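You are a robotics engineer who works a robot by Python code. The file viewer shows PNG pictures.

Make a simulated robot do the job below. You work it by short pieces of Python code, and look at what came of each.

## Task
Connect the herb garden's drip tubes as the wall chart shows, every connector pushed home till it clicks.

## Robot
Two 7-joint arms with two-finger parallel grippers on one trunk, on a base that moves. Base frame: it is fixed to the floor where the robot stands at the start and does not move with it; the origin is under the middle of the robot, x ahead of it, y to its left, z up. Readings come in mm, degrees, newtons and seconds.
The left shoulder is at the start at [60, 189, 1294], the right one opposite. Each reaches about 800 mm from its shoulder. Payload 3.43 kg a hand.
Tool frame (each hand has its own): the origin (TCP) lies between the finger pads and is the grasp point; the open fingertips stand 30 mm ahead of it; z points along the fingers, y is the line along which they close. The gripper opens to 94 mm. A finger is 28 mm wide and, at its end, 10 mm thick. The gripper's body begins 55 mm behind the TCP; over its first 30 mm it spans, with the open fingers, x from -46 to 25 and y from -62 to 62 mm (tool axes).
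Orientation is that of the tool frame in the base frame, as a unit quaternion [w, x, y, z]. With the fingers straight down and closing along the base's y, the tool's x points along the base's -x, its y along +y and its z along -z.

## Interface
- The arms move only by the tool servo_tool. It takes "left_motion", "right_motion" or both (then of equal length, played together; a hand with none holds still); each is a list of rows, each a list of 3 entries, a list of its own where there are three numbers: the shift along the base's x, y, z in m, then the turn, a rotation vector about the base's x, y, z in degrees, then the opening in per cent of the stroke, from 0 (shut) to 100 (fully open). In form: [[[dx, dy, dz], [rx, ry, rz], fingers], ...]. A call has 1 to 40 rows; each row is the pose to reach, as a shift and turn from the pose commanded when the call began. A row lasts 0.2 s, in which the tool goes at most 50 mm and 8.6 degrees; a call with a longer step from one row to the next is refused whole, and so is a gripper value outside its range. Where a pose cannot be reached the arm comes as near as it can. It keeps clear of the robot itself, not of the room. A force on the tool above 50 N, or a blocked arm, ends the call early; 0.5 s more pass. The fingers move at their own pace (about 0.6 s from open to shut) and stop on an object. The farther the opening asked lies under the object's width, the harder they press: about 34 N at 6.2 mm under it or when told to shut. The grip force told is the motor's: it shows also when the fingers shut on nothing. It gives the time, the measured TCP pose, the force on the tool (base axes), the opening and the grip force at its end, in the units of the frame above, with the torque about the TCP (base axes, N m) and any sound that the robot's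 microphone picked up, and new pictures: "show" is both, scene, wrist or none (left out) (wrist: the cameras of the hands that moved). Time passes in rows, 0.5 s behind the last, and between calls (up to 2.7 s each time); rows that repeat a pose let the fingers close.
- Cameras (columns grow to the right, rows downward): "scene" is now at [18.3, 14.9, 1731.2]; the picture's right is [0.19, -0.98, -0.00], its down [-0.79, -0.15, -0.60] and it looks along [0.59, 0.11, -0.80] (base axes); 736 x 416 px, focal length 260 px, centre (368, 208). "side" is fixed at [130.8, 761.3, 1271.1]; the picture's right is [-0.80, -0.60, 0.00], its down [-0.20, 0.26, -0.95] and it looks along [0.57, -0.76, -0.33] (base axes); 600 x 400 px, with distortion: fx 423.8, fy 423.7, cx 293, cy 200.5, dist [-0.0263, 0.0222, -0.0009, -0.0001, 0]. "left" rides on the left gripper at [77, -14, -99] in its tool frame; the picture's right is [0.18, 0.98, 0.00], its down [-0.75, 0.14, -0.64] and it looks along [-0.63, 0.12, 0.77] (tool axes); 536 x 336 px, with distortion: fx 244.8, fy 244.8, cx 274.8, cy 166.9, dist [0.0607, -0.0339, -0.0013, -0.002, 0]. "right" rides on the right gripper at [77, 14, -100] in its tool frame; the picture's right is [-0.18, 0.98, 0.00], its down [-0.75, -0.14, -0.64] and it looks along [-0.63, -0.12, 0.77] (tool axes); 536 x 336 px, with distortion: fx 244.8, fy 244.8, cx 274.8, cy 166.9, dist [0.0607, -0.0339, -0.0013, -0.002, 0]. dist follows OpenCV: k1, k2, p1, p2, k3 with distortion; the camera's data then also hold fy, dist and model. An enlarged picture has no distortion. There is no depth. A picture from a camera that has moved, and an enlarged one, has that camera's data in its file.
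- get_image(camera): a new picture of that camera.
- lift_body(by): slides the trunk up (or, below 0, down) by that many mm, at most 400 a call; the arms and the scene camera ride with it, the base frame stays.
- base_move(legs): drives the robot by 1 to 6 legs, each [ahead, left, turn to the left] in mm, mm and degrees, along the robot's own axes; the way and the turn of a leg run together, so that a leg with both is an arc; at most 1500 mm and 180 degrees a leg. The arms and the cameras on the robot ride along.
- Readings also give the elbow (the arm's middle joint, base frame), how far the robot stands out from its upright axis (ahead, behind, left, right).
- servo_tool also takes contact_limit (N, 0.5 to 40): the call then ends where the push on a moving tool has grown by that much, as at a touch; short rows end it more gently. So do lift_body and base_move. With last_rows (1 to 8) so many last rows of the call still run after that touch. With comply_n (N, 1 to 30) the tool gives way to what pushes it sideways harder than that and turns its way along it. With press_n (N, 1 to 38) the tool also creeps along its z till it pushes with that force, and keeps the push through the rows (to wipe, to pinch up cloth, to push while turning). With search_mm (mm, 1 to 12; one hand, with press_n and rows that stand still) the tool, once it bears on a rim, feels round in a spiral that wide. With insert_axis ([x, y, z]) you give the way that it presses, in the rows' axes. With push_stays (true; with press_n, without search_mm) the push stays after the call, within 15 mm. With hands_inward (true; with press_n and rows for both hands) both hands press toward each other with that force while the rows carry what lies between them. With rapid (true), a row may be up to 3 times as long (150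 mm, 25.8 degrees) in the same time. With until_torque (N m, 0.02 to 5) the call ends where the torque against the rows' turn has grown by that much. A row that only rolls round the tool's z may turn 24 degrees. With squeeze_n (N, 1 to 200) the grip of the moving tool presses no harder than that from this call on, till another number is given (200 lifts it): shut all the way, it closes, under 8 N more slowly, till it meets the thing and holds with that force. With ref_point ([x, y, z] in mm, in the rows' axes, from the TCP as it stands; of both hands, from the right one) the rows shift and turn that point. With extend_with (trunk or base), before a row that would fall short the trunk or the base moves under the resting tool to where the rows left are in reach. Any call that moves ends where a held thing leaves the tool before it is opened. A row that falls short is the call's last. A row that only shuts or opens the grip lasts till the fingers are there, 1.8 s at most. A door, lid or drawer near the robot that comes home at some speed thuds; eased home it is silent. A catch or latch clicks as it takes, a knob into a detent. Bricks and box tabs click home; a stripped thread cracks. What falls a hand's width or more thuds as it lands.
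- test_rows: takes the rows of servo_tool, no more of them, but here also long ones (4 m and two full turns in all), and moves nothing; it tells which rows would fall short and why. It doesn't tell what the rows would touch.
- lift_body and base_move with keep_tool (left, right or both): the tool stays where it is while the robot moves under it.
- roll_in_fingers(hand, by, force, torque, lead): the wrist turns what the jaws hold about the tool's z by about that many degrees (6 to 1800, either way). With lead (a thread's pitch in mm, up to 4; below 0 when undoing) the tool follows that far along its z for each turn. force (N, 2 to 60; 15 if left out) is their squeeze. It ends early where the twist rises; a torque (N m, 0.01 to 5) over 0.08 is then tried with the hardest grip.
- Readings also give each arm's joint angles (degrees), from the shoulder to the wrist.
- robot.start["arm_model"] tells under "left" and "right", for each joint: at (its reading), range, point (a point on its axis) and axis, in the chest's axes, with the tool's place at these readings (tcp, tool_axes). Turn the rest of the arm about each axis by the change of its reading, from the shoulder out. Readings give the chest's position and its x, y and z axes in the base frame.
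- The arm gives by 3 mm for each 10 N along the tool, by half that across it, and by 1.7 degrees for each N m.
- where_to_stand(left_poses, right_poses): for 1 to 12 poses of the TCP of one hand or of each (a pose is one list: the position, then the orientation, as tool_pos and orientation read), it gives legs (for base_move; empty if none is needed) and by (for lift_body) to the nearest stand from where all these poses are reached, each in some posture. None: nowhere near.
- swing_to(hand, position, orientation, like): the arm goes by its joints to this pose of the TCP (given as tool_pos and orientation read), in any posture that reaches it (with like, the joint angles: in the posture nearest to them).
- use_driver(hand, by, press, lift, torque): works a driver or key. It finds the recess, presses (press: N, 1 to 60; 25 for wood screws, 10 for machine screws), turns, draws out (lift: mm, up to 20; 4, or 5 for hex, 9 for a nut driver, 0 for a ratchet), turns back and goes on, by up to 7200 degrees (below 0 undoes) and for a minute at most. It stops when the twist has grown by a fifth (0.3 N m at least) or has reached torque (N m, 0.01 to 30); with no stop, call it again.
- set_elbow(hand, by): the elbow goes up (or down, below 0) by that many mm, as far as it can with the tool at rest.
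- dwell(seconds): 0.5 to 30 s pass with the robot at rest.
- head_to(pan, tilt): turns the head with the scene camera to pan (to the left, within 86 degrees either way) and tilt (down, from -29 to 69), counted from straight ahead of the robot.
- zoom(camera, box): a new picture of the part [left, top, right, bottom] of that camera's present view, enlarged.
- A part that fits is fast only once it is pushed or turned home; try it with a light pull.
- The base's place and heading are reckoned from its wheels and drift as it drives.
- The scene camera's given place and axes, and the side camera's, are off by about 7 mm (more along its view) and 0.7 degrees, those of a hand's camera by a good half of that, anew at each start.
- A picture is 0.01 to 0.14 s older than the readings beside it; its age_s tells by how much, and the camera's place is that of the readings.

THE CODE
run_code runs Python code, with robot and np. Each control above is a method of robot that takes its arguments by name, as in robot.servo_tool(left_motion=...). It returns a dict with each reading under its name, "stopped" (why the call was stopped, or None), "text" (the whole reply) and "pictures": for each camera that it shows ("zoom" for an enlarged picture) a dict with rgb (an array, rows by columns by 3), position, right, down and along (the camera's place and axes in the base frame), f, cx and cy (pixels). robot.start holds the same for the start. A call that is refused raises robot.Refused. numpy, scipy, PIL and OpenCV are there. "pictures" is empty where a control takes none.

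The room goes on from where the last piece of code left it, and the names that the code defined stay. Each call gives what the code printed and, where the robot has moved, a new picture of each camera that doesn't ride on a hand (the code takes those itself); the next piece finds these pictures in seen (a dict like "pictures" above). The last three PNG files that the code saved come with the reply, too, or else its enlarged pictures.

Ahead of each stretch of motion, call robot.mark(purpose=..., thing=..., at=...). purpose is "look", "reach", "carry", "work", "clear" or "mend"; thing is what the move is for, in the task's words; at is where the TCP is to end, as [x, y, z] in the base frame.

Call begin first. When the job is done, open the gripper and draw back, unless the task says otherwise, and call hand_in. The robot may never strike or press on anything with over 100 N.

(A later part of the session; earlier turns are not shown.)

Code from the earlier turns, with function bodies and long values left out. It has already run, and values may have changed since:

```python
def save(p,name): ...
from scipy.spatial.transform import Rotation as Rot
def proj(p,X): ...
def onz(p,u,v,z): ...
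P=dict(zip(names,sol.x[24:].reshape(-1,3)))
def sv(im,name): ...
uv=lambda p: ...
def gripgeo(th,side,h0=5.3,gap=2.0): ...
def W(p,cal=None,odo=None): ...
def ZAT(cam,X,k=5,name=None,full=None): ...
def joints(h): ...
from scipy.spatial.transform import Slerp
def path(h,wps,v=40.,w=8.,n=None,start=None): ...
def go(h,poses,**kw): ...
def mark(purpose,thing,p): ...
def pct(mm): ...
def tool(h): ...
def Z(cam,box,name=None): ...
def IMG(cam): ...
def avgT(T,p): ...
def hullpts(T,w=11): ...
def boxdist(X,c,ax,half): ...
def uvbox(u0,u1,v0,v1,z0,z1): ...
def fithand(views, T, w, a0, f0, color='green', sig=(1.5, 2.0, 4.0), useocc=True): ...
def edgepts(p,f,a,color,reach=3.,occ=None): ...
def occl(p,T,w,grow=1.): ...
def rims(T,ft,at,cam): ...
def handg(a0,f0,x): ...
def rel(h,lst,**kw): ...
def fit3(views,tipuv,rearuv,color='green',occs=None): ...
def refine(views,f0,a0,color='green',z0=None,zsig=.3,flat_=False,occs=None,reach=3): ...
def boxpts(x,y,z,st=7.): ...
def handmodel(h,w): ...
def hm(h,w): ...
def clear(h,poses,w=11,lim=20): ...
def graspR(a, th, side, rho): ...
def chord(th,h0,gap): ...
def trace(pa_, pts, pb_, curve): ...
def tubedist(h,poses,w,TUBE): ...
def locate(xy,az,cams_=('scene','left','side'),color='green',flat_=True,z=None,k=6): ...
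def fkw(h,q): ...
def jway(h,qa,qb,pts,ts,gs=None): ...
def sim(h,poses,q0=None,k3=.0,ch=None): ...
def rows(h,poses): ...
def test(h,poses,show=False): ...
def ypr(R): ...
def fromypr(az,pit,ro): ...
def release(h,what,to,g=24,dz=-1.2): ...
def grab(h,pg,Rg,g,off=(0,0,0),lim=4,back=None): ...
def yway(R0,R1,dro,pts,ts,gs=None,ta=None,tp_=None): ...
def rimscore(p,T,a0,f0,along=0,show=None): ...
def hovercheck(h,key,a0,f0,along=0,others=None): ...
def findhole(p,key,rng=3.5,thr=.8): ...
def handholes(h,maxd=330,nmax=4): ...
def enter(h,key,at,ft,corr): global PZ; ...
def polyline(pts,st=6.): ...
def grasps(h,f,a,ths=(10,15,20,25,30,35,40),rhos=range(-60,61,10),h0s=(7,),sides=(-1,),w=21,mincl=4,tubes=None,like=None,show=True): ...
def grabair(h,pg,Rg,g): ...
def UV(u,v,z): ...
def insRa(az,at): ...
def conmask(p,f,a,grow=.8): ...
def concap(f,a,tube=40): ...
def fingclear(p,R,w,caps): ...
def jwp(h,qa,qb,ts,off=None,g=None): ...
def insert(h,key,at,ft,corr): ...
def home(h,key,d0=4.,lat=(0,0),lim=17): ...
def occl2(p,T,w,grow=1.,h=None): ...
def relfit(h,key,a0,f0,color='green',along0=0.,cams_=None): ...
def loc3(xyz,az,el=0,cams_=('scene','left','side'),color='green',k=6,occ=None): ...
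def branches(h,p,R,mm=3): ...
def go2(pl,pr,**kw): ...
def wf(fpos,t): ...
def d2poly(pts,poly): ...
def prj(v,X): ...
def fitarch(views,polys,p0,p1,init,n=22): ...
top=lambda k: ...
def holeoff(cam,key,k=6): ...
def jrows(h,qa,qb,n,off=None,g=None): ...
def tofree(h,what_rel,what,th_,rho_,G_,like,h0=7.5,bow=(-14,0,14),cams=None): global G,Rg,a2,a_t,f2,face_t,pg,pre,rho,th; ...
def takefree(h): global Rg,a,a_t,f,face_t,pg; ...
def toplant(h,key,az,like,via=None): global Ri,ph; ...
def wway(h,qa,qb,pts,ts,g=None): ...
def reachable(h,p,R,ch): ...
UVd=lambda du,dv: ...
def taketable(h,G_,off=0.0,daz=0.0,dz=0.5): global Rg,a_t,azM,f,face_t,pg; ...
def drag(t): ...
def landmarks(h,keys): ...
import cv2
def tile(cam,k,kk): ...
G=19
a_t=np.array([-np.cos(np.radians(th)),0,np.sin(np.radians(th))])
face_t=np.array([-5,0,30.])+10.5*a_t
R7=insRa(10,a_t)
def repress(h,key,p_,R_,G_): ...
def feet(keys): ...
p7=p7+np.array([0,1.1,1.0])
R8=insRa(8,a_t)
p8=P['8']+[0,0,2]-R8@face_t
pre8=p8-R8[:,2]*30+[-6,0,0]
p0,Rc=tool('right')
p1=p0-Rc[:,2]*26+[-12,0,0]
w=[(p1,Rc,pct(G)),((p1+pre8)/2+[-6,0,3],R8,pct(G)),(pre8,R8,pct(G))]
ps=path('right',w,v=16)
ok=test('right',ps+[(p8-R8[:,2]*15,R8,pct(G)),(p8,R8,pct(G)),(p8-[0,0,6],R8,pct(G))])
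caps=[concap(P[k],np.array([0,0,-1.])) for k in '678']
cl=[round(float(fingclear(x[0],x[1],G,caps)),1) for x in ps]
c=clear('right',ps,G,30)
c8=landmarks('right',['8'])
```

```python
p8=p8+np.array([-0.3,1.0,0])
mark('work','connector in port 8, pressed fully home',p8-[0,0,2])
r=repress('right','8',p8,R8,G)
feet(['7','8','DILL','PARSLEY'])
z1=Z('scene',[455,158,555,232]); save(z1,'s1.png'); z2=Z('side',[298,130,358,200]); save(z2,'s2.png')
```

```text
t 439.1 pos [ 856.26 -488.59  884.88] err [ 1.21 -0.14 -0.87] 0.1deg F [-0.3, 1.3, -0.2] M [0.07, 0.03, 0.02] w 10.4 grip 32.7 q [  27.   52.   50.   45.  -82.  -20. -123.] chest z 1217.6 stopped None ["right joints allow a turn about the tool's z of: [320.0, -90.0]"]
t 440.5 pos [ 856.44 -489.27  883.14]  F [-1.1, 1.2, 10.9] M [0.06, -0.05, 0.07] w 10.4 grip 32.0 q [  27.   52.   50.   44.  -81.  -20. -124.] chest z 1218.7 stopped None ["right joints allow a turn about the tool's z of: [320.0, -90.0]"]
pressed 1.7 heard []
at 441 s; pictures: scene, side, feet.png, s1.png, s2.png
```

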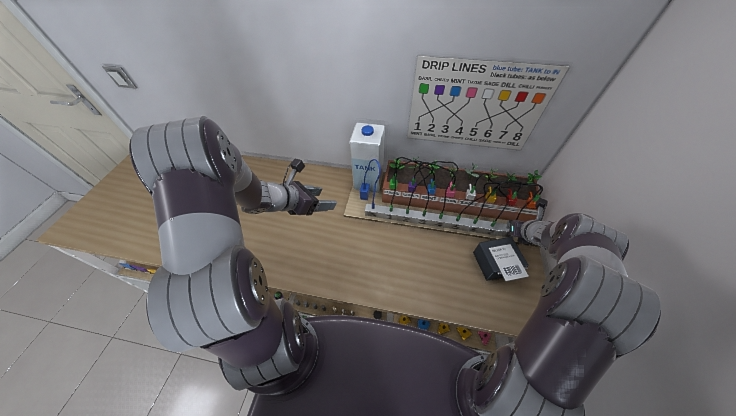

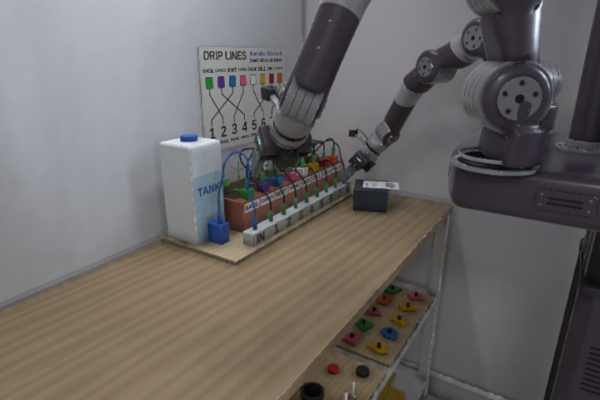

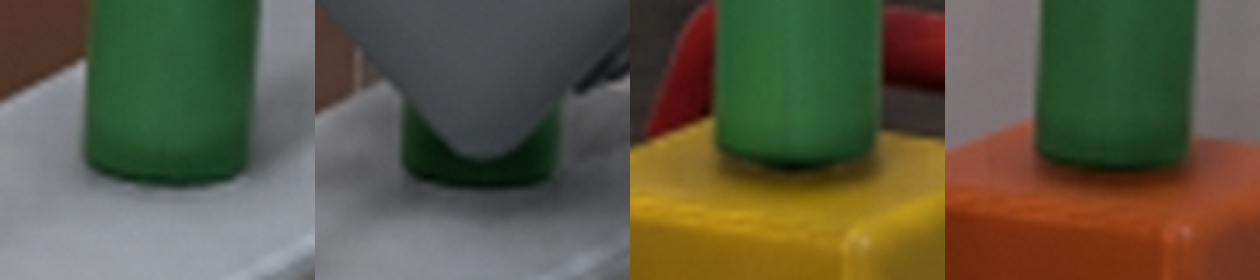

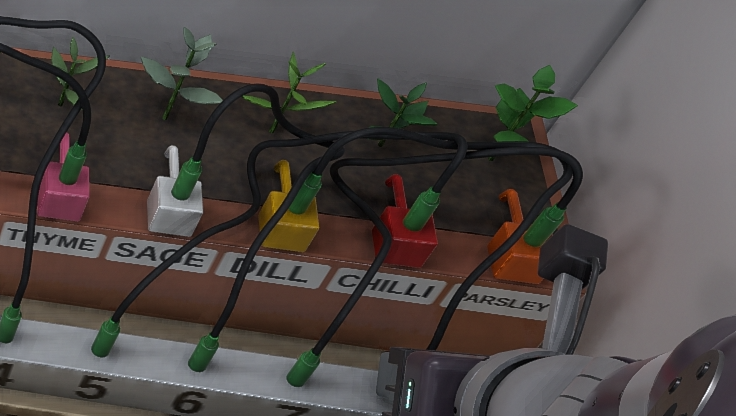

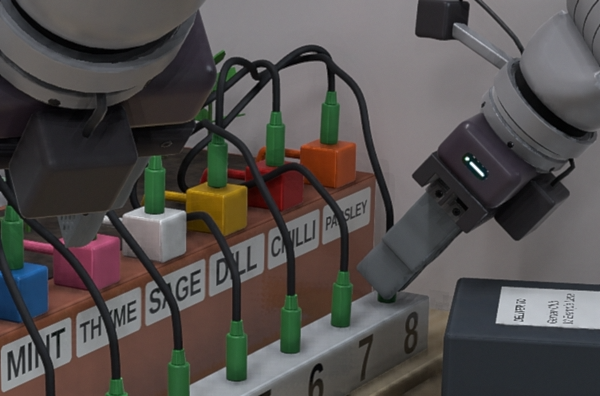

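```python
zs=W(z1); zd=W(z2)
def rayfit(spts,dpoly):
    dp=polyline([np.array([x,y,0.]) for x,y in dpoly],1.0)[:,:2]; out=[]
    for (u,v,z0,z1_) in spts:
        zz=np.linspace(z0,z1_,120); X=np.array([onz(zs,u,v,z) for z in zz]); U_=prj(zd,X); d=d2poly(U_,dp); i=d.argmin(); out.append(X[i]); print(uv(X[i]).round(0),d[i].round(1),end=' | ')
    print(); return out
t6=rayfit([(228,300,890,930),(245,255,910,960),(275,215,930,980),(298,183,940,990),(320,162,945,1000)],[(291,295),(288,250),(275,210),(255,180),(235,145),(215,128),(198,123)])
t7=rayfit([(335,320,890,930),(360,280,905,945),(385,243,915,960),(375,210,915,960)],[(341,272),(343,235),(335,200),(315,175),(290,166),(265,177),(240,181)])
t8=rayfit([(450,310,900,950),(480,272,925,975),(520,235,945,1000),(560,190,960,1010),(570,160,965,1020),(540,147,970,1030)],[(390,235),(385,200),(372,160),(365,115),(355,85),(335,63),(315,58),(290,65)])
N6=polyline([top('6')]+t6,4); N7=polyline([top('7')]+t7,4); N8=polyline([top('8')]+t8,4)
for key,azs in (('PARSLEY',(-25,-15,-5,5)),('DILL',(0,10,20,30))):
  for th_ in (10,18,28):
    a_,f_=gripgeo(th_,-1,5.5,2)
    for az in azs:
        R_=insRa(az,a_); p_=P[key]+[0,0,1]-R_@f_; way=[(p_-R_[:,2]*d,R_,None) for d in (0,15,30,50)]
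        print(key,th_,az,[round(float(tubedist('right',way,17,X))) for X in (N6,N7,N8)],{k:v for k,v in clear('right',way,17,25).items() if 'tip/bl' not in k},branches('right',p_,R_)[:1])
```

```text
[ 836. -426.  913.] 0.1 | [ 853. -429.  938.] 0.0 | [ 875. -444.  953.] 0.1 | [ 896. -456.  962.] 0.3 | [ 915. -470.  963.] 0.2 | 
[ 834. -491.  910.] 0.1 | [ 853. -500.  930.] 0.1 | [ 883. -517.  932.] 0.3 | [ 922. -521.  918.] 1.5 | 
[ 842. -552.  926.] 0.2 | [ 853. -560.  951.] 0.1 | [ 869. -576.  970.] 0.2 | [ 898. -598.  982.] 0.2 | [ 929. -611.  977.] 0.1 | [ 932. -593.  982.] 8.9 | 
PARSLEY 10 -25 [72, 13, 1] {'body/blocks': 6.1} [[19, 62, 67, 8, 17, -39, 169]]
PARSLEY 10 -15 [87, 29, 2] {'body/blocks': 9.5} []
PARSLEY 10 -5 [104, 46, 4] {'body/blocks': 14.3, 'body/rwall': 15.3} [[29, 64, 48, 35, -26, -49, -166]]
PARSLEY 10 5 [119, 63, 8] {'body/blocks': 18.3, 'body/rwall': -0.2} [[33, 69, 42, 33, -44, -52, -155]]
PARSLEY 18 -25 [72, 18, 2] {'body/blocks': 10.9} [[19, 55, 67, 16, 20, -31, 166]]
PARSLEY 18 -15 [87, 32, 1] {'body/blocks': 14.4} []
PARSLEY 18 -5 [104, 49, 1] {'body/blocks': 18.9, 'body/rwall': 14.5} [[28, 57, 58, 26, -32, -36, -160]]
PARSLEY 18 5 [118, 66, 4] {'body/blocks': 22.7, 'body/rwall': -0.1} [[33, 62, 47, 32, -51, -42, -149]]
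PARSLEY 28 -25 [72, 31, 2] {'body/blocks': 16.4} [[19, 51, 59, 28, 25, -22, 161]]
PARSLEY 28 -15 [88, 41, 2] {'body/blocks': 19.8} [[24, 50, 71, 12, -15, -14, -167]]
PARSLEY 28 -5 [104, 55, 1] {'body/blocks': 24.0, 'body/rwall': 13.3} [[28, 56, 41, 47, -35, -29, -158]]
PARSLEY 28 5 [118, 69, 1] {'body/rwall': 0.1} [[32, 58, 45, 35, -63, -32, -137]]
DILL 10 0 [0, 13, 43] {'body/blocks': 16.2} []
DILL 10 10 [3, 8, 26] {'body/blocks': 15.6} [[19, 59, 49, 49, -29, -58, -169]]
DILL 10 20 [5, 6, 10] {'body/blocks': 10.9} [[23, 61, 50, 38, -47, -58, -158]]
DILL 10 30 [11, 6, 6] {'body/blocks': 6.8, 'body/rwall': 24.5} [[27, 68, 44, 32, -64, -60, -148]]
DILL 18 0 [3, 17, 48] {'body/blocks': 20.8} [[13, 46, 87, 5, -17, -31, -168]]
DILL 18 10 [2, 14, 32] {'body/blocks': 20.2} [[19, 52, 52, 49, -32, -48, -166]]
DILL 18 20 [7, 12, 16] {'body/blocks': 15.7} [[23, 57, 47, 47, -50, -50, -156]]
DILL 18 30 [12, 11, 3] {'body/blocks': 11.7} [[26, 62, 43, 39, -69, -54, -145]]
DILL 28 0 [2, 21, 55] {} [[13, 39, 81, 18, -22, -21, -163]]
DILL 28 10 [3, 18, 39] {} [[18, 48, 49, 53, -37, -36, -160]]
DILL 28 20 [7, 16, 23] {'body/blocks': 21.1} [[22, 52, 45, 50, -58, -39, -148]]
DILL 28 30 [13, 15, 8] {'body/blocks': 17.3} [[25, 57, 43, 41, -78, -44, -136]]
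at 441 s; pictures: none, as the robot has not moved
```

```python
G=17; NN=np.vstack([N6,N7,N8])
a_t,face_t=gripgeo(10,-1,5.0,2); RP=insRa(-4,a_t); pP=P['PARSLEY']+[0,0,1]-RP@face_t; preP=pP-RP[:,2]*30
p0,Rc=tool('right'); p1=p0-Rc[:,2]*26+[-12,0,0]
g_=pct(G)
w=[(p1,Rc,g_),(np.array([818,-503,945.]),fromypr(4,38,180),g_),(np.array([822,-522,975.]),fromypr(-1,22,180),g_),(pP-RP[:,2]*75+[0,0,2],RP,g_),(preP,RP,g_)]
ps=path('right',w,v=18); ok=test('right',ps+[(pP-RP[:,2]*15,RP,g_),(pP,RP,g_),(pP-[0,0,6],RP,g_)],True)
c=clear('right',ps,G,30); print(pP,c,[round(float(tubedist('right',[x],G,NN))) for x in ps])
```

```text
15 rows; min margin 3 min |j6| 20 err 0.0 end [  29.   67.   45.   37.  -27.  -50. -166.]
[  28.   50.   52.   47.  -79.  -20. -126.]
[  29.   40.   60.   50.  -71.  -22. -136.]
[  32.   30.   70.   51.  -55.  -30. -150.]
[  34.   30.   74.   51.  -39.  -46. -163.]
[  33.   46.   68.   42.  -29.  -58. -168.]
[  31.   55.   58.   39.  -28.  -55. -167.]
[  30.   61.   51.   38.  -27.  -52. -166.]
[  29.   67.   45.   37.  -27.  -50. -166.]
every row is in reach
[ 923.05 -538.19  948.78] {'tip/printer': 13.7, 'tip/manifold': 7.9, 'tip/blocks': 16.7, 'body/printer': 15.3, 'body/rwall': 18.1} [16, 31, 42, 53, 62, 71, 74, 60, 41, 27, 16, 10]
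at 441 s; pictures: scene, side
```

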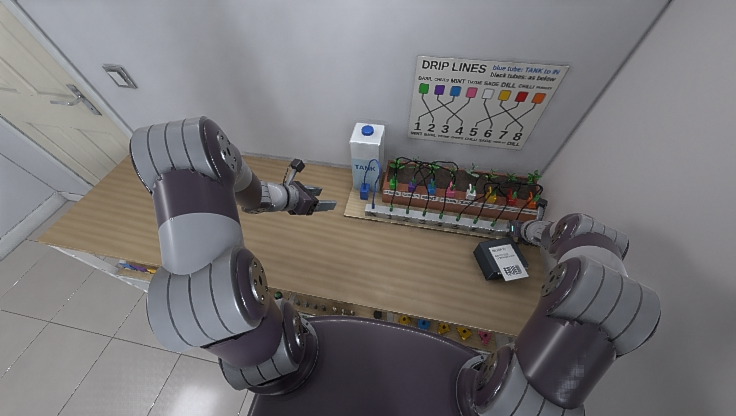

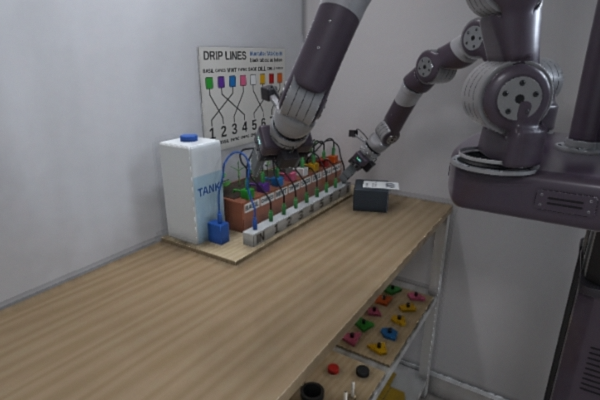

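```python
release('right','connector in port 8',p1,g=G,dz=4.0)
mark('mend','connector in PARSLEY, 1 mm proud, to press fully home',pP)
r=go('right',path('right',w,v=18))
cP=landmarks('right',['PARSLEY']); print(cP); v=ZAT('right',P['PARSLEY']+[0,0,14],2.5); save(v,'r.png'); feet(['7','8','DILL','PARSLEY'])
```

```text
t 441.7 pos [ 855.91 -488.73  883.01]  F [0.6, 0.5, 0.4] M [0.02, 0.01, -0.01] w 17.4 grip 0.0 q [  27.   52.   50.   45.  -82.  -19. -123.] chest z 1217.2 stopped None ["right joints allow a turn about the tool's z of: [320.0, -90.0]"]
t 444.5 pos [ 892.61 -536.75  954.86] err [-0.98 -0.62  0.87] 0.3deg F [0.3, -0.2, -0.3] M [-0.02, 0.02, 0.01] w 17.4 grip 0.0 q [  31.   55.   72.   17.  -30.  -47. -162.] chest z 1217.0 stopped None ["right joints allow a turn about the tool's z of: [340.0, -10.0]"]
face [ 951.66 -538.22  926.8 ] axis [-0.05  0.   -1.  ] az 175.4 el -87.2 shifts [[0.0, 0.1]] n [105] err 0.13
PARSLEY [2.33 1.8  0.  ] [ 0.8   0.04 -0.6 ]
[-0.32 -1.71 -1.5 ]
at 445 s; pictures: scene, side, fit.png, r.png, feet.png
```

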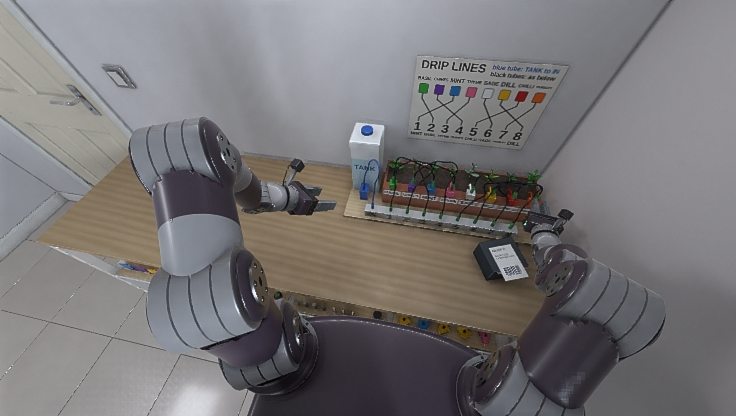

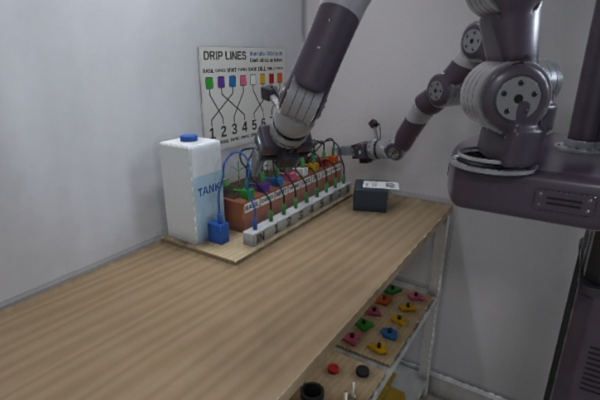

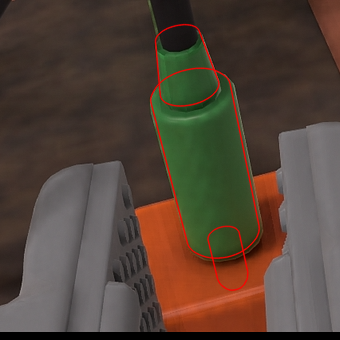

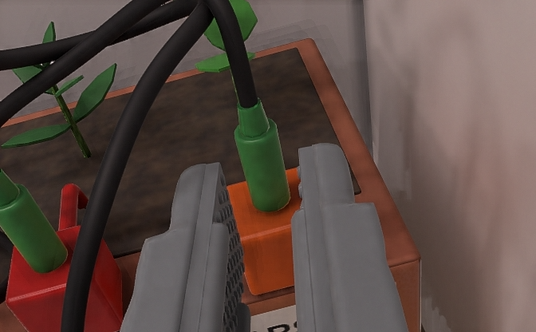

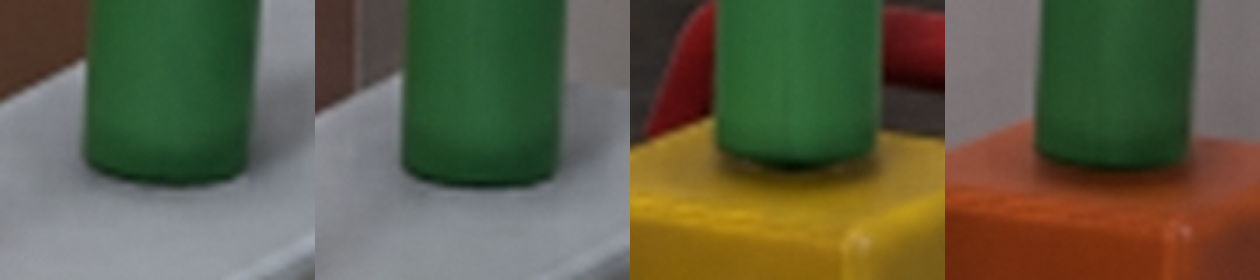

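```python
import inspect
print(tool('right'), joints('right'))
print(pP, G)
```

```text
(array([ 892.61, -536.75,  954.86]), array([[ 0.17, -0.07,  0.98],
       [-0.02, -1.  , -0.07],
       [ 0.99, -0.  , -0.17]])) [  30.8   54.8   71.5   17.3  -30.5  -47.4 -162. ]
[ 923.05 -538.19  948.78] 17
at 445 s; pictures: none, as the robot has not moved
```

```python
pg=pP+np.array([0.5,1.7,1.0])
p0=tool('right')[0]
ps=[(p0+(pg-p0)*t,RP,pct(G)) for t in(.3,.7,.93,1)]+[(pg+[0,0,-6],RP,0)]
print(test('right',ps,True))
feet(['PARSLEY','DILL','SAGE'])
```

```text
5 rows; min margin 7 min |j6| 46 err 0.0 end [  29.   65.   51.   30.  -28.  -48. -164.]
[  30.   57.   66.   21.  -30.  -47. -163.]
[  29.   63.   56.   26.  -29.  -47. -163.]
[  29.   65.   51.   30.  -28.  -48. -164.]
every row is in reach
True
at 445 s; pictures: scene, side, feet.png
```

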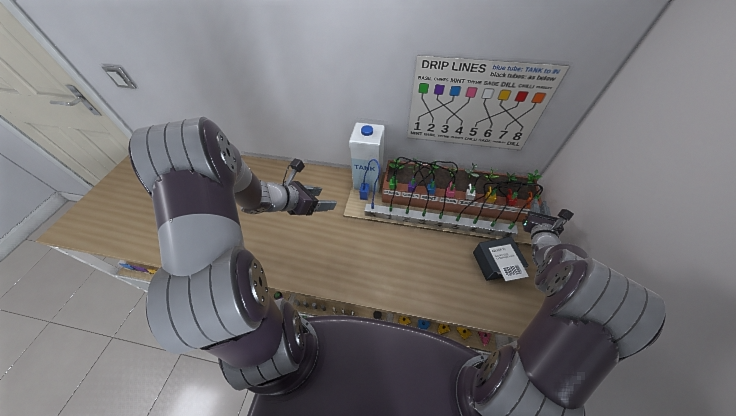

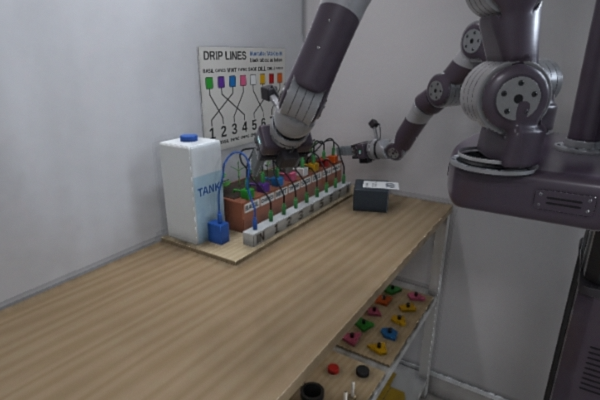

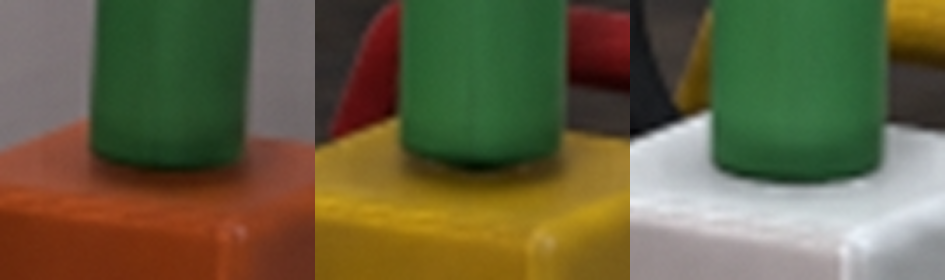

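```python
mark('work','PARSLEY connector',pg+[0,0,-4])
r=repress('right','PARSLEY',pg,RP,G)
print(r['text'][:900])
feet(['PARSLEY','DILL','SAGE'])
```

```text
t 446.4 pos [ 924.56 -536.66  950.01] err [ 1.01 -0.17  0.23] 0.4deg F [0.6, -3.1, 1.5] M [-0.07, -0.03, -0.03] w 10.5 grip 33.3 q [  29.   64.   62.   14.  -30.  -43. -161.] chest z 1217.0 stopped None ["right joints allow a turn about the tool's z of: [340.0, -10.0]"]
t 447.8 pos [ 924.45 -536.78  949.2 ]  F [-0.9, -3.7, 8.4] M [-0.08, -0.16, -0.08] w 10.5 grip 34.1 q [  29.   65.   61.   13.  -29.  -44. -162.] chest z 1217.6 stopped None ["right joints allow a turn about the tool's z of: [340.0, -10.0]"]
pressed 0.8 heard []
clock: 447.8
left_tool_pos: [663.4, 132.3, 1073.4]
left_orientation: [0.113, 0.877, -0.252, 0.393]
left_ft_force: [0.1, 0.0, 0.0]
left_moment: [0.0, 0.03, -0.01]
left_width: 60.0
left_finger_force: 0.1
left_joint angles: [28.8, 7.3, 45.5, 103.5, -88.3, -42.7, -147.6]
left_elbow: [417.9, 139.6, 1444.4]
right_tool_pos: [921.5, -532.6, 949.0]
right_orientation: [0.027, 0.761, -0.026, 0.648]
right_ft_force: [-0.9, -3.7, 8.4]
right_moment: [-0.08, -0.16, -0.08]
right_width: 10.5
right_finger_force: 34.1
right_joint angles: [28.8, 64.7, 61.3, 13.3, -29.4, -43.6, -161.5]
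right_elbow: [534.3, -435.4, 1165.9]
right joints allow a turn about the tool's z of: [340.0, -10.0]
trunk travel left (down, up): [-787.0, 203.0]
robot x, y, heading: [232.2, -148.2, 4.4]
stands out: [692.0, 259.0, 397.0, 478.0]
chest position: [231.5, -147.1, 1217.6]
chest axes: [[0.997, 0.0778, -0.0005], [-0.0778, 0.997, 0.0
at 448 s; pictures: scene, side, feet.png
```

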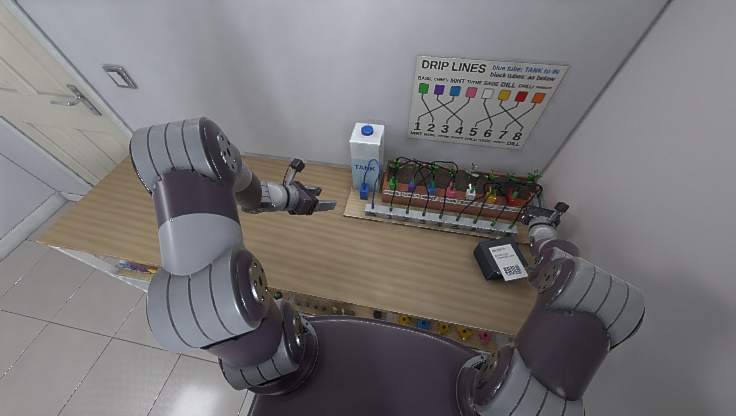

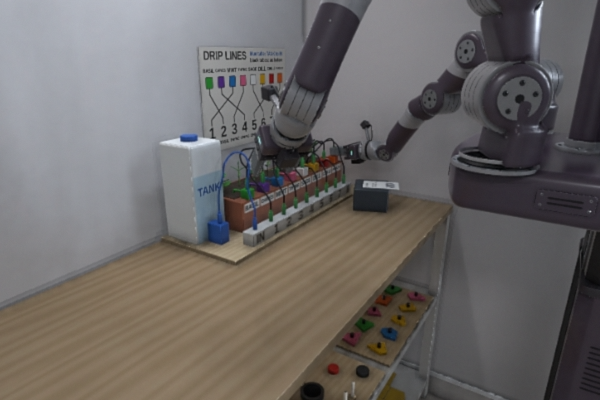

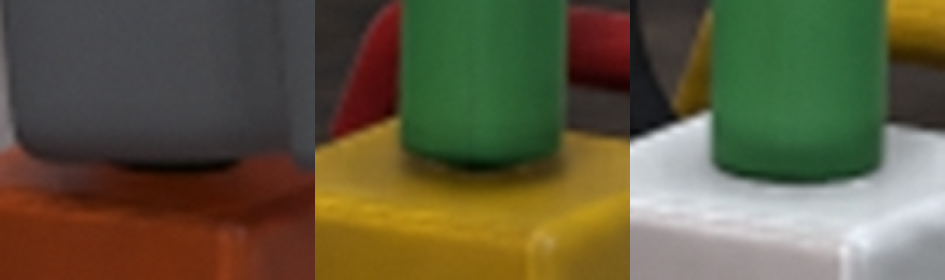

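```python
print({k:P[k].round(1) for k in ['PARSLEY','DILL','SAGE','CHILLI']})
v=W(ZAT('side',P['PARSLEY']+[0,0,10],6))
v2=W(ZAT('right',P['PARSLEY']+[0,0,10],3))
sv(v['rgb'],'a.png'); sv(v2['rgb'],'b.png')
```

```text
{'PARSLEY': array([ 950. , -540.1,  926.8]), 'DILL': array([ 939.7, -398.3,  926.8]), 'SAGE': array([ 934.6, -327.4,  926.8]), 'CHILLI': array([ 944.8, -469.2,  926.8])}
at 448 s; pictures: a.png, b.png
```

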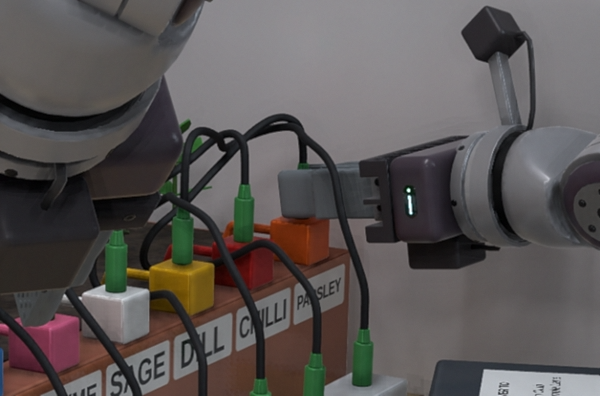

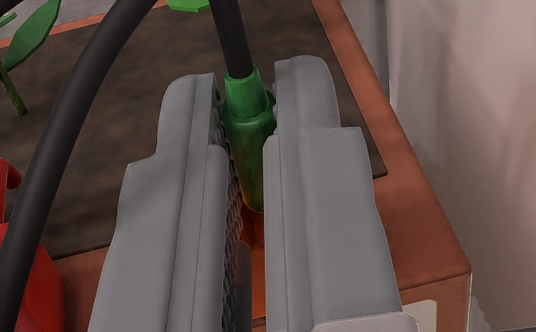

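```python
z0=tool('right')[0][2]
r=rel('right',[([0,0,-d],0) for d in (1.2,2.4,3.4,4.0,4.0)],contact_limit=9)
print('pressed',round(z0-tool('right')[0][2],1),[l for l in r['text'].split('\n') if 'heard' in l])
feet(['PARSLEY','DILL','SAGE'])
```

```text
t 449.0 pos [ 924.91 -537.05  947.39]  F [-3.3, -1.6, 14.7] M [-0.03, -0.15, -0.03] w 10.5 grip 34.1 q [  29.   66.   60.   13.  -30.  -44. -161.] chest z 1217.3 stopped None ["right joints allow a turn about the tool's z of: [340.0, -10.0]"]
pressed 1.8 []
at 449 s; pictures: scene, side, feet.png
```

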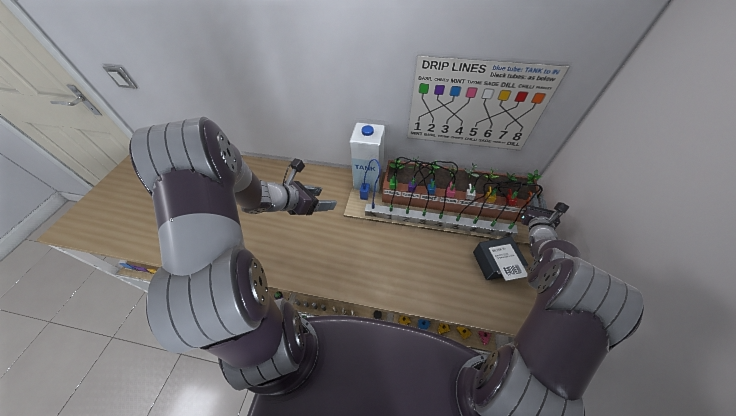

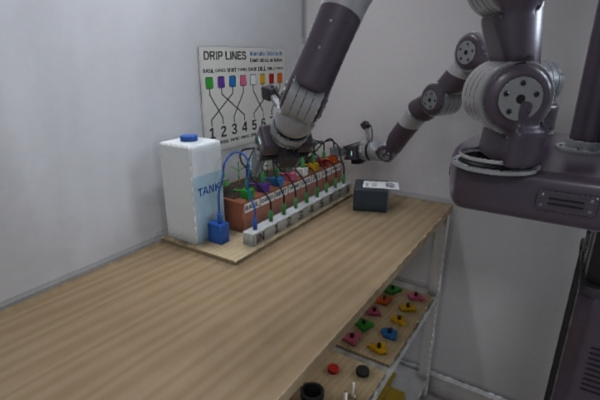

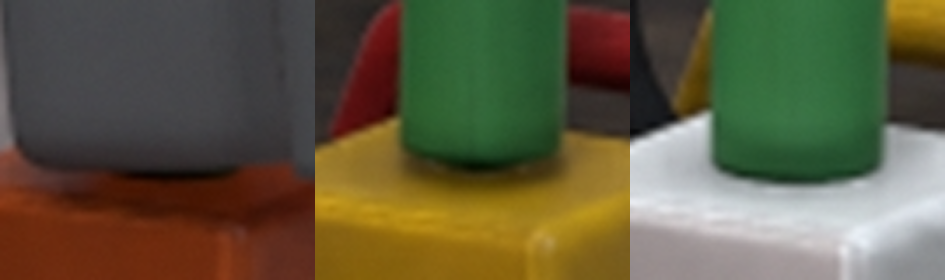

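```python
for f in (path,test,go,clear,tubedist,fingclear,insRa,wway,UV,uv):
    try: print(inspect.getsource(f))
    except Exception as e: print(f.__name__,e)
print({k:np.array(v).shape for k,v in NN.items()} if isinstance(NN,dict) else type(NN))
print(a_t,face_t)
```

```text
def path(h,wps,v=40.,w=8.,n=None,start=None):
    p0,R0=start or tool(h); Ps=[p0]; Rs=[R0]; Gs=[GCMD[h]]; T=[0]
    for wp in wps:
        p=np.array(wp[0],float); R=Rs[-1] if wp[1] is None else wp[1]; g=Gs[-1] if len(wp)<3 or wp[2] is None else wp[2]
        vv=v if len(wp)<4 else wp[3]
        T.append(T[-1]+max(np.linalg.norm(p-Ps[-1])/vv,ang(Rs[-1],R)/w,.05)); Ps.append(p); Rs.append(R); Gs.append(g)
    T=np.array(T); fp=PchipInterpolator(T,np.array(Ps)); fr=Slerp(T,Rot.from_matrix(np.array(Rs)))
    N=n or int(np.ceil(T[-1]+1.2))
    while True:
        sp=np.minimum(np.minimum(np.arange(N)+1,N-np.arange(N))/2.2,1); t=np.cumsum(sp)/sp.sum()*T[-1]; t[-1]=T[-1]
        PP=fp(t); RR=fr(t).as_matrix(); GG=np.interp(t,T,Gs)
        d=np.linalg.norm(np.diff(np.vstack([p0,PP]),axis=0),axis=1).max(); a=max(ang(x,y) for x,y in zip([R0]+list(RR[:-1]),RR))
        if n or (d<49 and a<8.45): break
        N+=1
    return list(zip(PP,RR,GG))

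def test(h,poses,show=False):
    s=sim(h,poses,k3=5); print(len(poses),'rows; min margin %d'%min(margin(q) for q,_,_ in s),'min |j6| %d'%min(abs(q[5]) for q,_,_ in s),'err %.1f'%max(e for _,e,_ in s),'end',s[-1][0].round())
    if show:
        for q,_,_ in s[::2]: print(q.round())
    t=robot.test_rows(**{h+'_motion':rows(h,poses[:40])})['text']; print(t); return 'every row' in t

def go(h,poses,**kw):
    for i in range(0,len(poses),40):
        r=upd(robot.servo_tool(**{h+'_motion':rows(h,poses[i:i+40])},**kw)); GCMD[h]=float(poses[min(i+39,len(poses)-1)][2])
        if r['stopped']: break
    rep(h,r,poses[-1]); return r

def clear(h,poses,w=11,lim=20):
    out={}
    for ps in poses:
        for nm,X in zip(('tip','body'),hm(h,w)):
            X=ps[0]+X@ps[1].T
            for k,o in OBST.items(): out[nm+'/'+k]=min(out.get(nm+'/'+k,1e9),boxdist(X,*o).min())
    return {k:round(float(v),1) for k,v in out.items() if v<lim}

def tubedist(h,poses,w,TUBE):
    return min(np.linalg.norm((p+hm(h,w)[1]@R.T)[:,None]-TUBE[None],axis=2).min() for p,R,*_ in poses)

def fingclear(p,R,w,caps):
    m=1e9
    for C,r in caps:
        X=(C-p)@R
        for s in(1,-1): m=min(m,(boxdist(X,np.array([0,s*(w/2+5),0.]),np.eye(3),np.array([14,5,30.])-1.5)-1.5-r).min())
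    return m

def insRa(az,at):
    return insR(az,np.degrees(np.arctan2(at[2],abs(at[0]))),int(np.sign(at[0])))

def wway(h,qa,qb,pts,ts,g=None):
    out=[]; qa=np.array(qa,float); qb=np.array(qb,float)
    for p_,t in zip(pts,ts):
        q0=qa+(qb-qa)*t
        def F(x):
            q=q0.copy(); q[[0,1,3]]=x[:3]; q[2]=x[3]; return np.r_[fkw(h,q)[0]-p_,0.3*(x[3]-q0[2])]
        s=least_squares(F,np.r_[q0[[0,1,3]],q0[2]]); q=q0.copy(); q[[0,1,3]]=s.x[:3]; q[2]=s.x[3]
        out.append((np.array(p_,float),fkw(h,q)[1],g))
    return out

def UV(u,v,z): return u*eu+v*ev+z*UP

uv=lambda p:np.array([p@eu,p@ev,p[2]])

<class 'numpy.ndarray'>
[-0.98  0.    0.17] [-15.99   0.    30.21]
at 449 s; pictures: none, as the robot has not moved
```

```python
aD,fD=gripgeo(28,-1,5.5,2)
print(aD,fD, [n for n in ('N6','N7','N8') if n in globals()])
for n in ('N6','N7','N8'):
    X=globals()[n]; print(n,X.shape); print(np.array([uv(x) for x in X[::max(1,len(X)//14)]]).round(0).tolist())
RD=insRa(22,aD); pD=P['DILL']-RD@fD
print('pD',pD,uv(pD)); print(RD.round(2)); print('now',uv(tool('right')[0]), tool('right')[1].round(2))
print('pP check',P['PARSLEY']-RP@face_t, pP)
```

```text
[-0.88  0.    0.47] [-12.18   0.    37.69] ['N6', 'N7', 'N8']
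N6 (33, 3)
[[832.0, -427.0, 881.0], [833.0, -427.0, 892.0], [835.0, -427.0, 902.0], [836.0, -426.0, 913.0], [839.0, -427.0, 917.0], [845.0, -428.0, 925.0], [850.0, -429.0, 934.0], [853.0, -429.0, 938.0], [860.0, -434.0, 943.0], [868.0, -439.0, 948.0], [875.0, -444.0, 953.0], [879.0, -446.0, 955.0], [888.0, -451.0, 958.0], [896.0, -456.0, 962.0], [900.0, -459.0, 962.0], [907.0, -465.0, 962.0], [915.0, -470.0, 963.0]]
N7 (32, 3)
[[832.0, -489.0, 881.0], [833.0, -490.0, 891.0], [833.0, -490.0, 900.0], [834.0, -491.0, 910.0], [837.0, -492.0, 913.0], [843.0, -495.0, 920.0], [850.0, -498.0, 926.0], [853.0, -500.0, 930.0], [861.0, -505.0, 930.0], [870.0, -510.0, 931.0], [878.0, -515.0, 932.0], [883.0, -517.0, 932.0], [891.0, -518.0, 929.0], [900.0, -519.0, 926.0], [909.0, -520.0, 923.0], [918.0, -521.0, 920.0]]
N8 (46, 3)
[[832.0, -551.0, 881.0], [835.0, -552.0, 894.0], [838.0, -552.0, 908.0], [841.0, -552.0, 921.0], [844.0, -554.0, 930.0], [849.0, -558.0, 943.0], [853.0, -560.0, 951.0], [861.0, -568.0, 961.0], [869.0, -576.0, 970.0], [877.0, -582.0, 973.0], [887.0, -590.0, 978.0], [898.0, -598.0, 982.0], [907.0, -602.0, 981.0], [920.0, -608.0, 979.0], [929.0, -611.0, 977.0], [932.0, -593.0, 982.0]]
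pD [ 914.15 -408.63  955.23] [ 880.94 -476.03  955.23]
[[ 0.44  0.37  0.82]
 [ 0.18 -0.93  0.33]
 [ 0.88  0.   -0.47]]
now [ 882.04 -604.88  947.39] [[ 0.15 -0.07  0.99]
 [-0.   -1.   -0.07]
 [ 0.99  0.01 -0.15]]
pP check [ 923.05 -538.19  947.78] [ 923.05 -538.19  948.78]
at 449 s; pictures: none, as the robot has not moved
```

```python
def plan_toD(start=None):
    p0,R0=start or tool('right')
    zP=R0[:,2]; zD=RD[:,2]
    sl=Slerp([0,1],Rot.from_matrix([R0,RD]))
    w=[(p0-25*zP+[0,0,2],R0,pct(17),20),(p0-66*zP+[0,0,4],R0,pct(17),30),
       (UV(794,-585,975),sl(.25).as_matrix(),pct(17),35),
       (UV(797,-535,992),sl(.75).as_matrix(),pct(17),35),
       (pD-65*zD,RD,pct(17),30),(pD-32*zD,RD,pct(17),22)]
    return path('right',w,start=(p0,R0))
ps=plan_toD()
for p_,R_,g_ in ps:
    print(uv(p_).round(0), 'body',round(tubedist('right',[(p_,R_,g_)],17,NN),1),'fing',[round(fingclear(p_,R_,17,[(X,2.5)]),1) for X in (N6,N7,N8)], clear('right',[(p_,R_,g_)],17,25))
pl=ps+[(pD,RD,pct(17)),(pD+[0,0,-8],RD,0)]
print(test('right',pl,True))
print('at grasp',round(tubedist('right',[(pD,RD,0)],17,NN),1),[round(fingclear(pD,RD,17,[(X,2.5)]),1) for X in (N6,N7,N8)],clear('right',[(pD,RD,0)],17,25))
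```

```text
[ 875. -604.  949.] body 2.9 fing [np.float64(116.9), np.float64(66.2), np.float64(7.3)] {'tip/blocks': 3.6, 'body/blocks': 19.4, 'body/rwall': 16.4}
[ 858. -601.  953.] body 4.0 fing [np.float64(117.0), np.float64(66.3), np.float64(6.3)] {'tip/blocks': 10.2, 'body/rwall': 19.0}
[ 832. -598.  958.] body 21.8 fing [np.float64(121.7), np.float64(67.9), np.float64(7.1)] {'body/rwall': 22.7}
[ 805. -592.  967.] body 45.9 fing [np.float64(129.3), np.float64(75.6), np.float64(22.9)] {}
[ 794. -580.  979.] body 62.6 fing [np.float64(125.7), np.float64(73.5), np.float64(31.4)] {}
[ 795. -557.  988.] body 66.3 fing [np.float64(106.9), np.float64(60.3), np.float64(34.0)] {}
[ 798. -532.  992.] body 62.7 fing [np.float64(86.6), np.float64(51.5), np.float64(35.7)] {}
[ 813. -506.  989.] body 54.8 fing [np.float64(58.5), np.float64(37.5), np.float64(44.0)] {}
[ 831. -491.  984.] body 47.9 fing [np.float64(35.2), np.float64(25.8), np.float64(53.7)] {}
[ 846. -485.  976.] body 33.3 fing [np.float64(18.3), np.float64(20.0), np.float64(54.7)] {}
[ 854. -485.  970.] body 26.6 fing [np.float64(11.0), np.float64(18.0), np.float64(52.5)] {'tip/blocks': 23.5}
13 rows; min margin 5 min |j6| 40 err 0.0 end [  23.   56.   40.   52.  -61.  -41. -148.]
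[  29.   63.   61.   19.  -29.  -46. -163.]
[  31.   51.   68.   31.  -28.  -55. -167.]
[  36.   37.   70.   47.  -43.  -55. -164.]
[  33.   33.   62.   59.  -57.  -49. -157.]
[  27.   39.   52.   60.  -63.  -44. -151.]
[  25.   47.   46.   57.  -61.  -43. -150.]
[  23.   56.   40.   52.  -61.  -41. -148.]
every row is in reach
True
at grasp 8.4 [np.float64(-2.8), np.float64(18.0), np.float64(54.3)] {'tip/blocks': 1.8, 'body/blocks': 19.5}
at 449 s; pictures: scene, side
```

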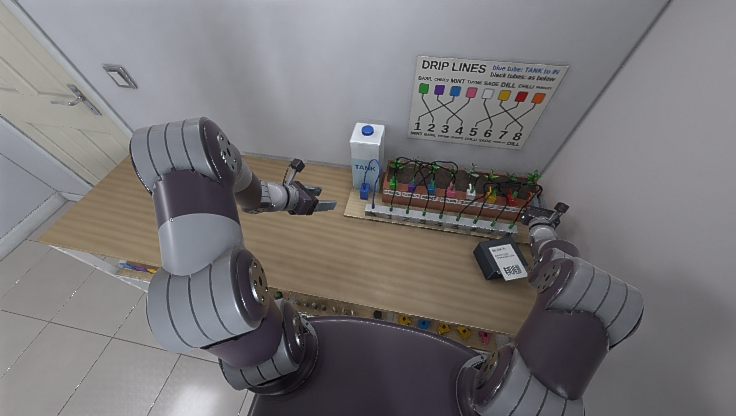

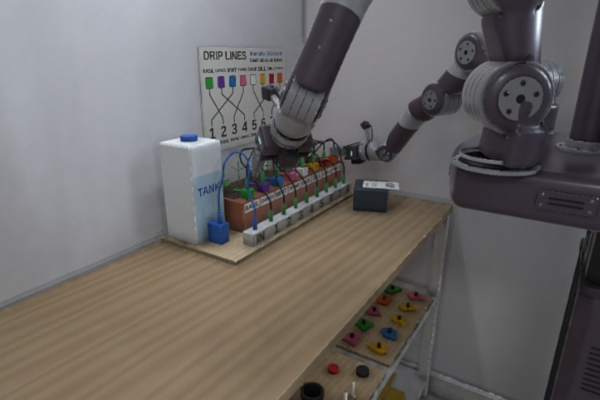

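```python
r=release('right','PARSLEY connector',tool('right')[0]-66*tool('right')[1][:,2],g=G,dz=6.0)
print(tool('right')[0], r['right_width'], r['right_ft_force'])
if r['right_width']>14 and not r['stopped']:
    ps=plan_toD()
    mark('reach','DILL connector',ps[-1][0])
    r=go('right',ps)
    print([l for l in r['text'].split('\n') if 'heard' in l])
    im=IMG('right'); 
    v=W(ZAT('right',P['DILL']+[0,0,20],2.2,full=im)); sv(v['rgb'],'b.png')
    v=W(ZAT('side',P['DILL']+[0,0,10],6)); sv(v['rgb'],'a.png')
    feet(['PARSLEY','DILL','SAGE'])
```

```text
t 449.9 pos [ 923.71 -535.95  946.96]  F [0.1, 0.2, 3.4] M [0.05, -0.08, 0.0] w 16.4 grip 0.0 q [  29.   64.   62.   14.  -30.  -43. -161.] chest z 1218.3 stopped None ["right joints allow a turn about the tool's z of: [340.0, -10.0]"]
[ 923.71 -535.95  946.96] 16.4 [0.1, 0.2, 3.4]
t 452.6 pos [ 888.62 -418.37  968.38] err [ 0.66  0.85 -1.87] 0.2deg F [0.6, 0.9, -0.5] M [-0.02, -0.01, 0.01] w 16.3 grip 0.1 q [  25.   41.   68.   33.  -70.  -40. -138.] chest z 1218.3 stopped None ["right joints allow a turn about the tool's z of: [330.0, -50.0]"]
[]
at 453 s; pictures: scene, side, b.png, a.png, feet.png
```

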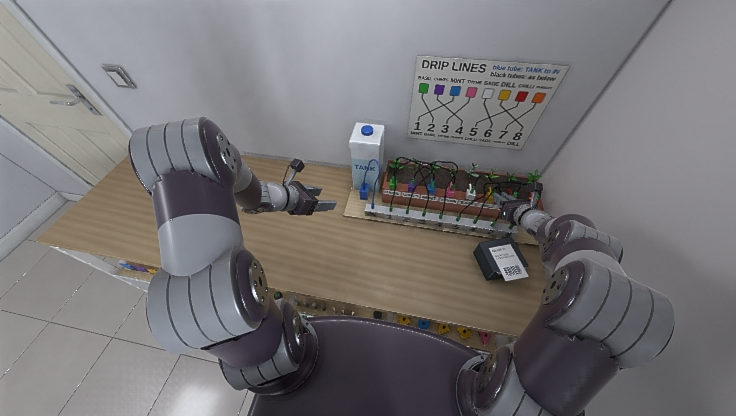

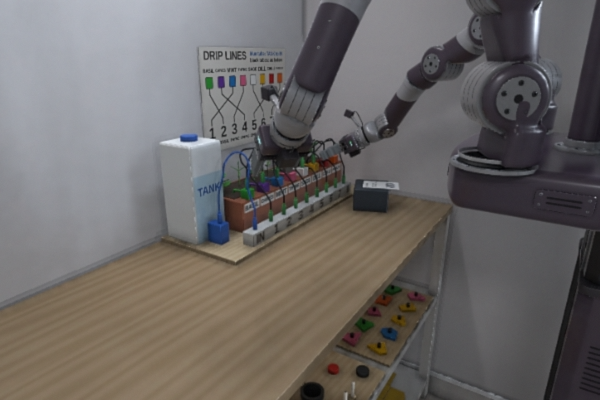

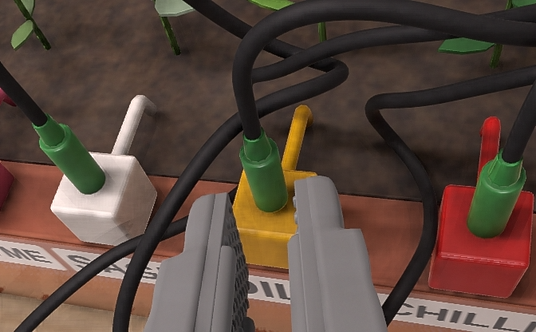

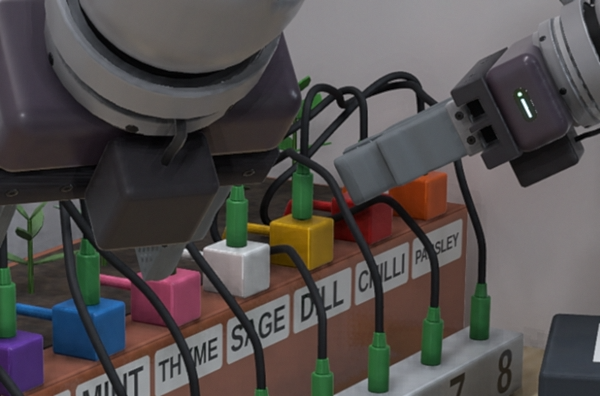

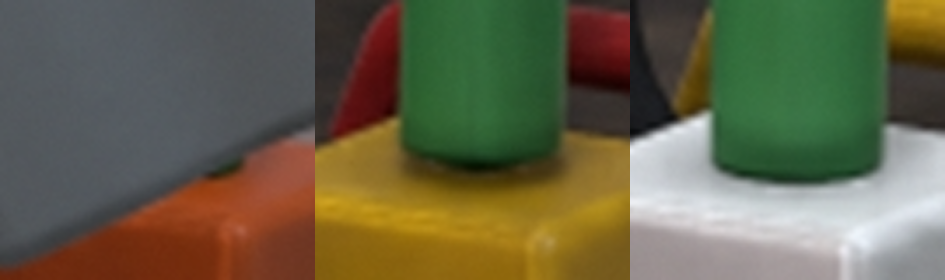

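```python
c=landmarks('right',['DILL']); print('corr',c)
c2=landmarks('right',['SAGE','DILL','CHILLI']); print('corr3',c2)
v=W(ZAT('right',P['DILL']+[0,0,20],3.0))
img=v['rgb'].copy()
p0,R0=tool('right')
for X in N6:
    x,y=proj(v,X)[:2]; cv2.circle(img,(int(x),int(y)),2,(255,0,0),-1)
for z in (0,13,28):
    x,y=proj(v,P['DILL']+[0,0,z])[:2]; cv2.circle(img,(int(x),int(y)),2,(0,0,255),-1)
for s in (1,-1):
  for xx in (14,-14):
    x,y=proj(v,p0+R0@np.array([xx,s*8.2,30]))[:2]; cv2.circle(img,(int(x),int(y)),2,(255,255,0),-1)
sv(cv2.resize(img,None,fx=1.8,fy=1.8),'b.png')
```

```text
face [ 940.99 -395.38  926.8 ] axis [ 0.03  0.03 -1.  ] az 37.7 el -87.5 shifts [[0.0, 0.0]] n [105] err 0.07
DILL [0.83 2.58 0.  ] [ 0.52  0.31 -0.8 ]
corr [ 0.15 -2.   -1.5 ]
face [ 934.14 -325.86  926.79] axis [-0.01 -0.04 -1.  ] az -98.3 el -87.7 shifts [[0.0, 0.0]] n [103] err 0.05
SAGE [-0.36  2.08  0.  ] [ 0.42  0.6  -0.68]
face [ 941.   -395.37  926.8 ] axis [ 0.04  0.03 -1.  ] az 37.8 el -87.4 shifts [[0.0, 0.0]] n [105] err 0.08
DILL [0.83 2.58 0.  ] [ 0.52  0.31 -0.8 ]
face [ 945.47 -466.44  926.81] axis [ 0.07 -0.02 -1.  ] az -13.2 el -86.1 shifts [[-0.0, -0.0]] n [107] err 0.14
CHILLI [-0.23  2.95 -0.  ] [ 0.56 -0.08 -0.82]
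corr3 [-0.35 -2.72  0.38]
at 453 s; pictures: fit.png, b.png
```

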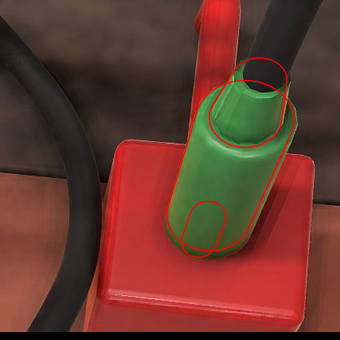

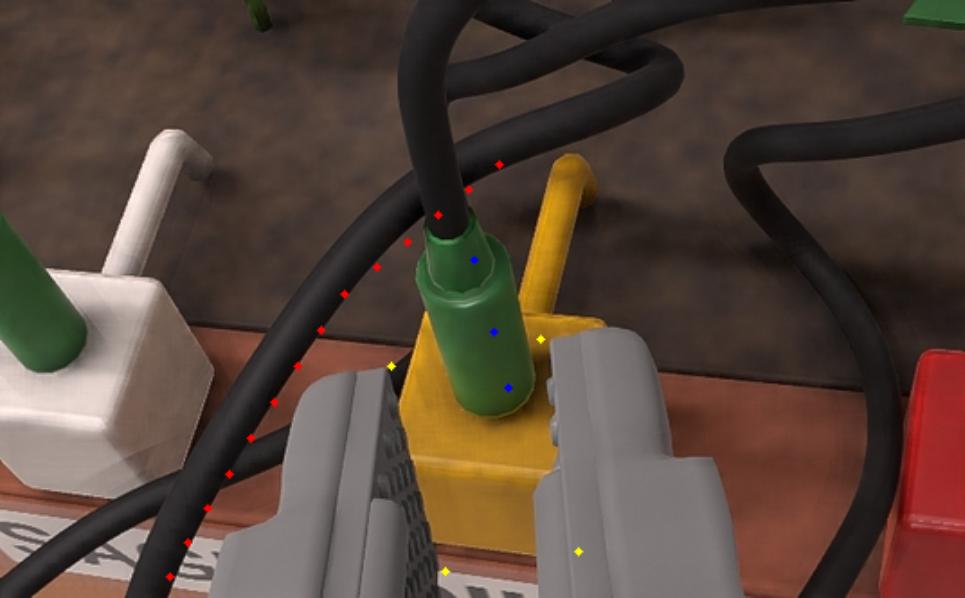

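```python
pg=pD+np.array([1.9,2.5,2.0])
mark('work','DILL connector',pg+[0,0,-2])
r=grabair('right',pg,RD,16.5)
if 8.5<r['right_width']<12.5 and not r['stopped']:
    z0=tool('right')[0][2]
    r=rel('right',[([0,0,-d],0) for d in (2,4,5.7,7.2,8.2,8.2)],contact_limit=14)
    print('pressed',round(z0-tool('right')[0][2],1),[l for l in r['text'].split('\n') if 'heard' in l])
v=W(ZAT('right',P['DILL']+[0,0,20],2.2)); sv(v['rgb'],'b.png')
v=W(ZAT('side',P['DILL']+[0,0,10],6)); sv(v['rgb'],'a.png')
feet(['PARSLEY','DILL','SAGE'])
```

```text
t 455.0 pos [ 915.48 -406.86  957.18] err [-0.56 -0.73 -0.05] 0.2deg F [-2.2, -0.6, -0.2] M [0.03, 0.02, 0.06] w 10.5 grip 32.2 q [  22.   49.   61.   29.  -70.  -37. -136.] chest z 1218.3 stopped None ["right joints allow a turn about the tool's z of: [330.0, -50.0]"]
t 456.4 pos [ 916.39 -406.75  954.48]  F [-2.6, -0.2, 12.1] M [0.1, -0.23, 0.06] w 10.5 grip 32.6 q [  22.   50.   61.   28.  -69.  -38. -136.] chest z 1217.5 stopped None ["right joints allow a turn about the tool's z of: [330.0, -50.0]"]
pressed 2.7 []
at 456 s; pictures: scene, side, b.png, a.png, feet.png
```

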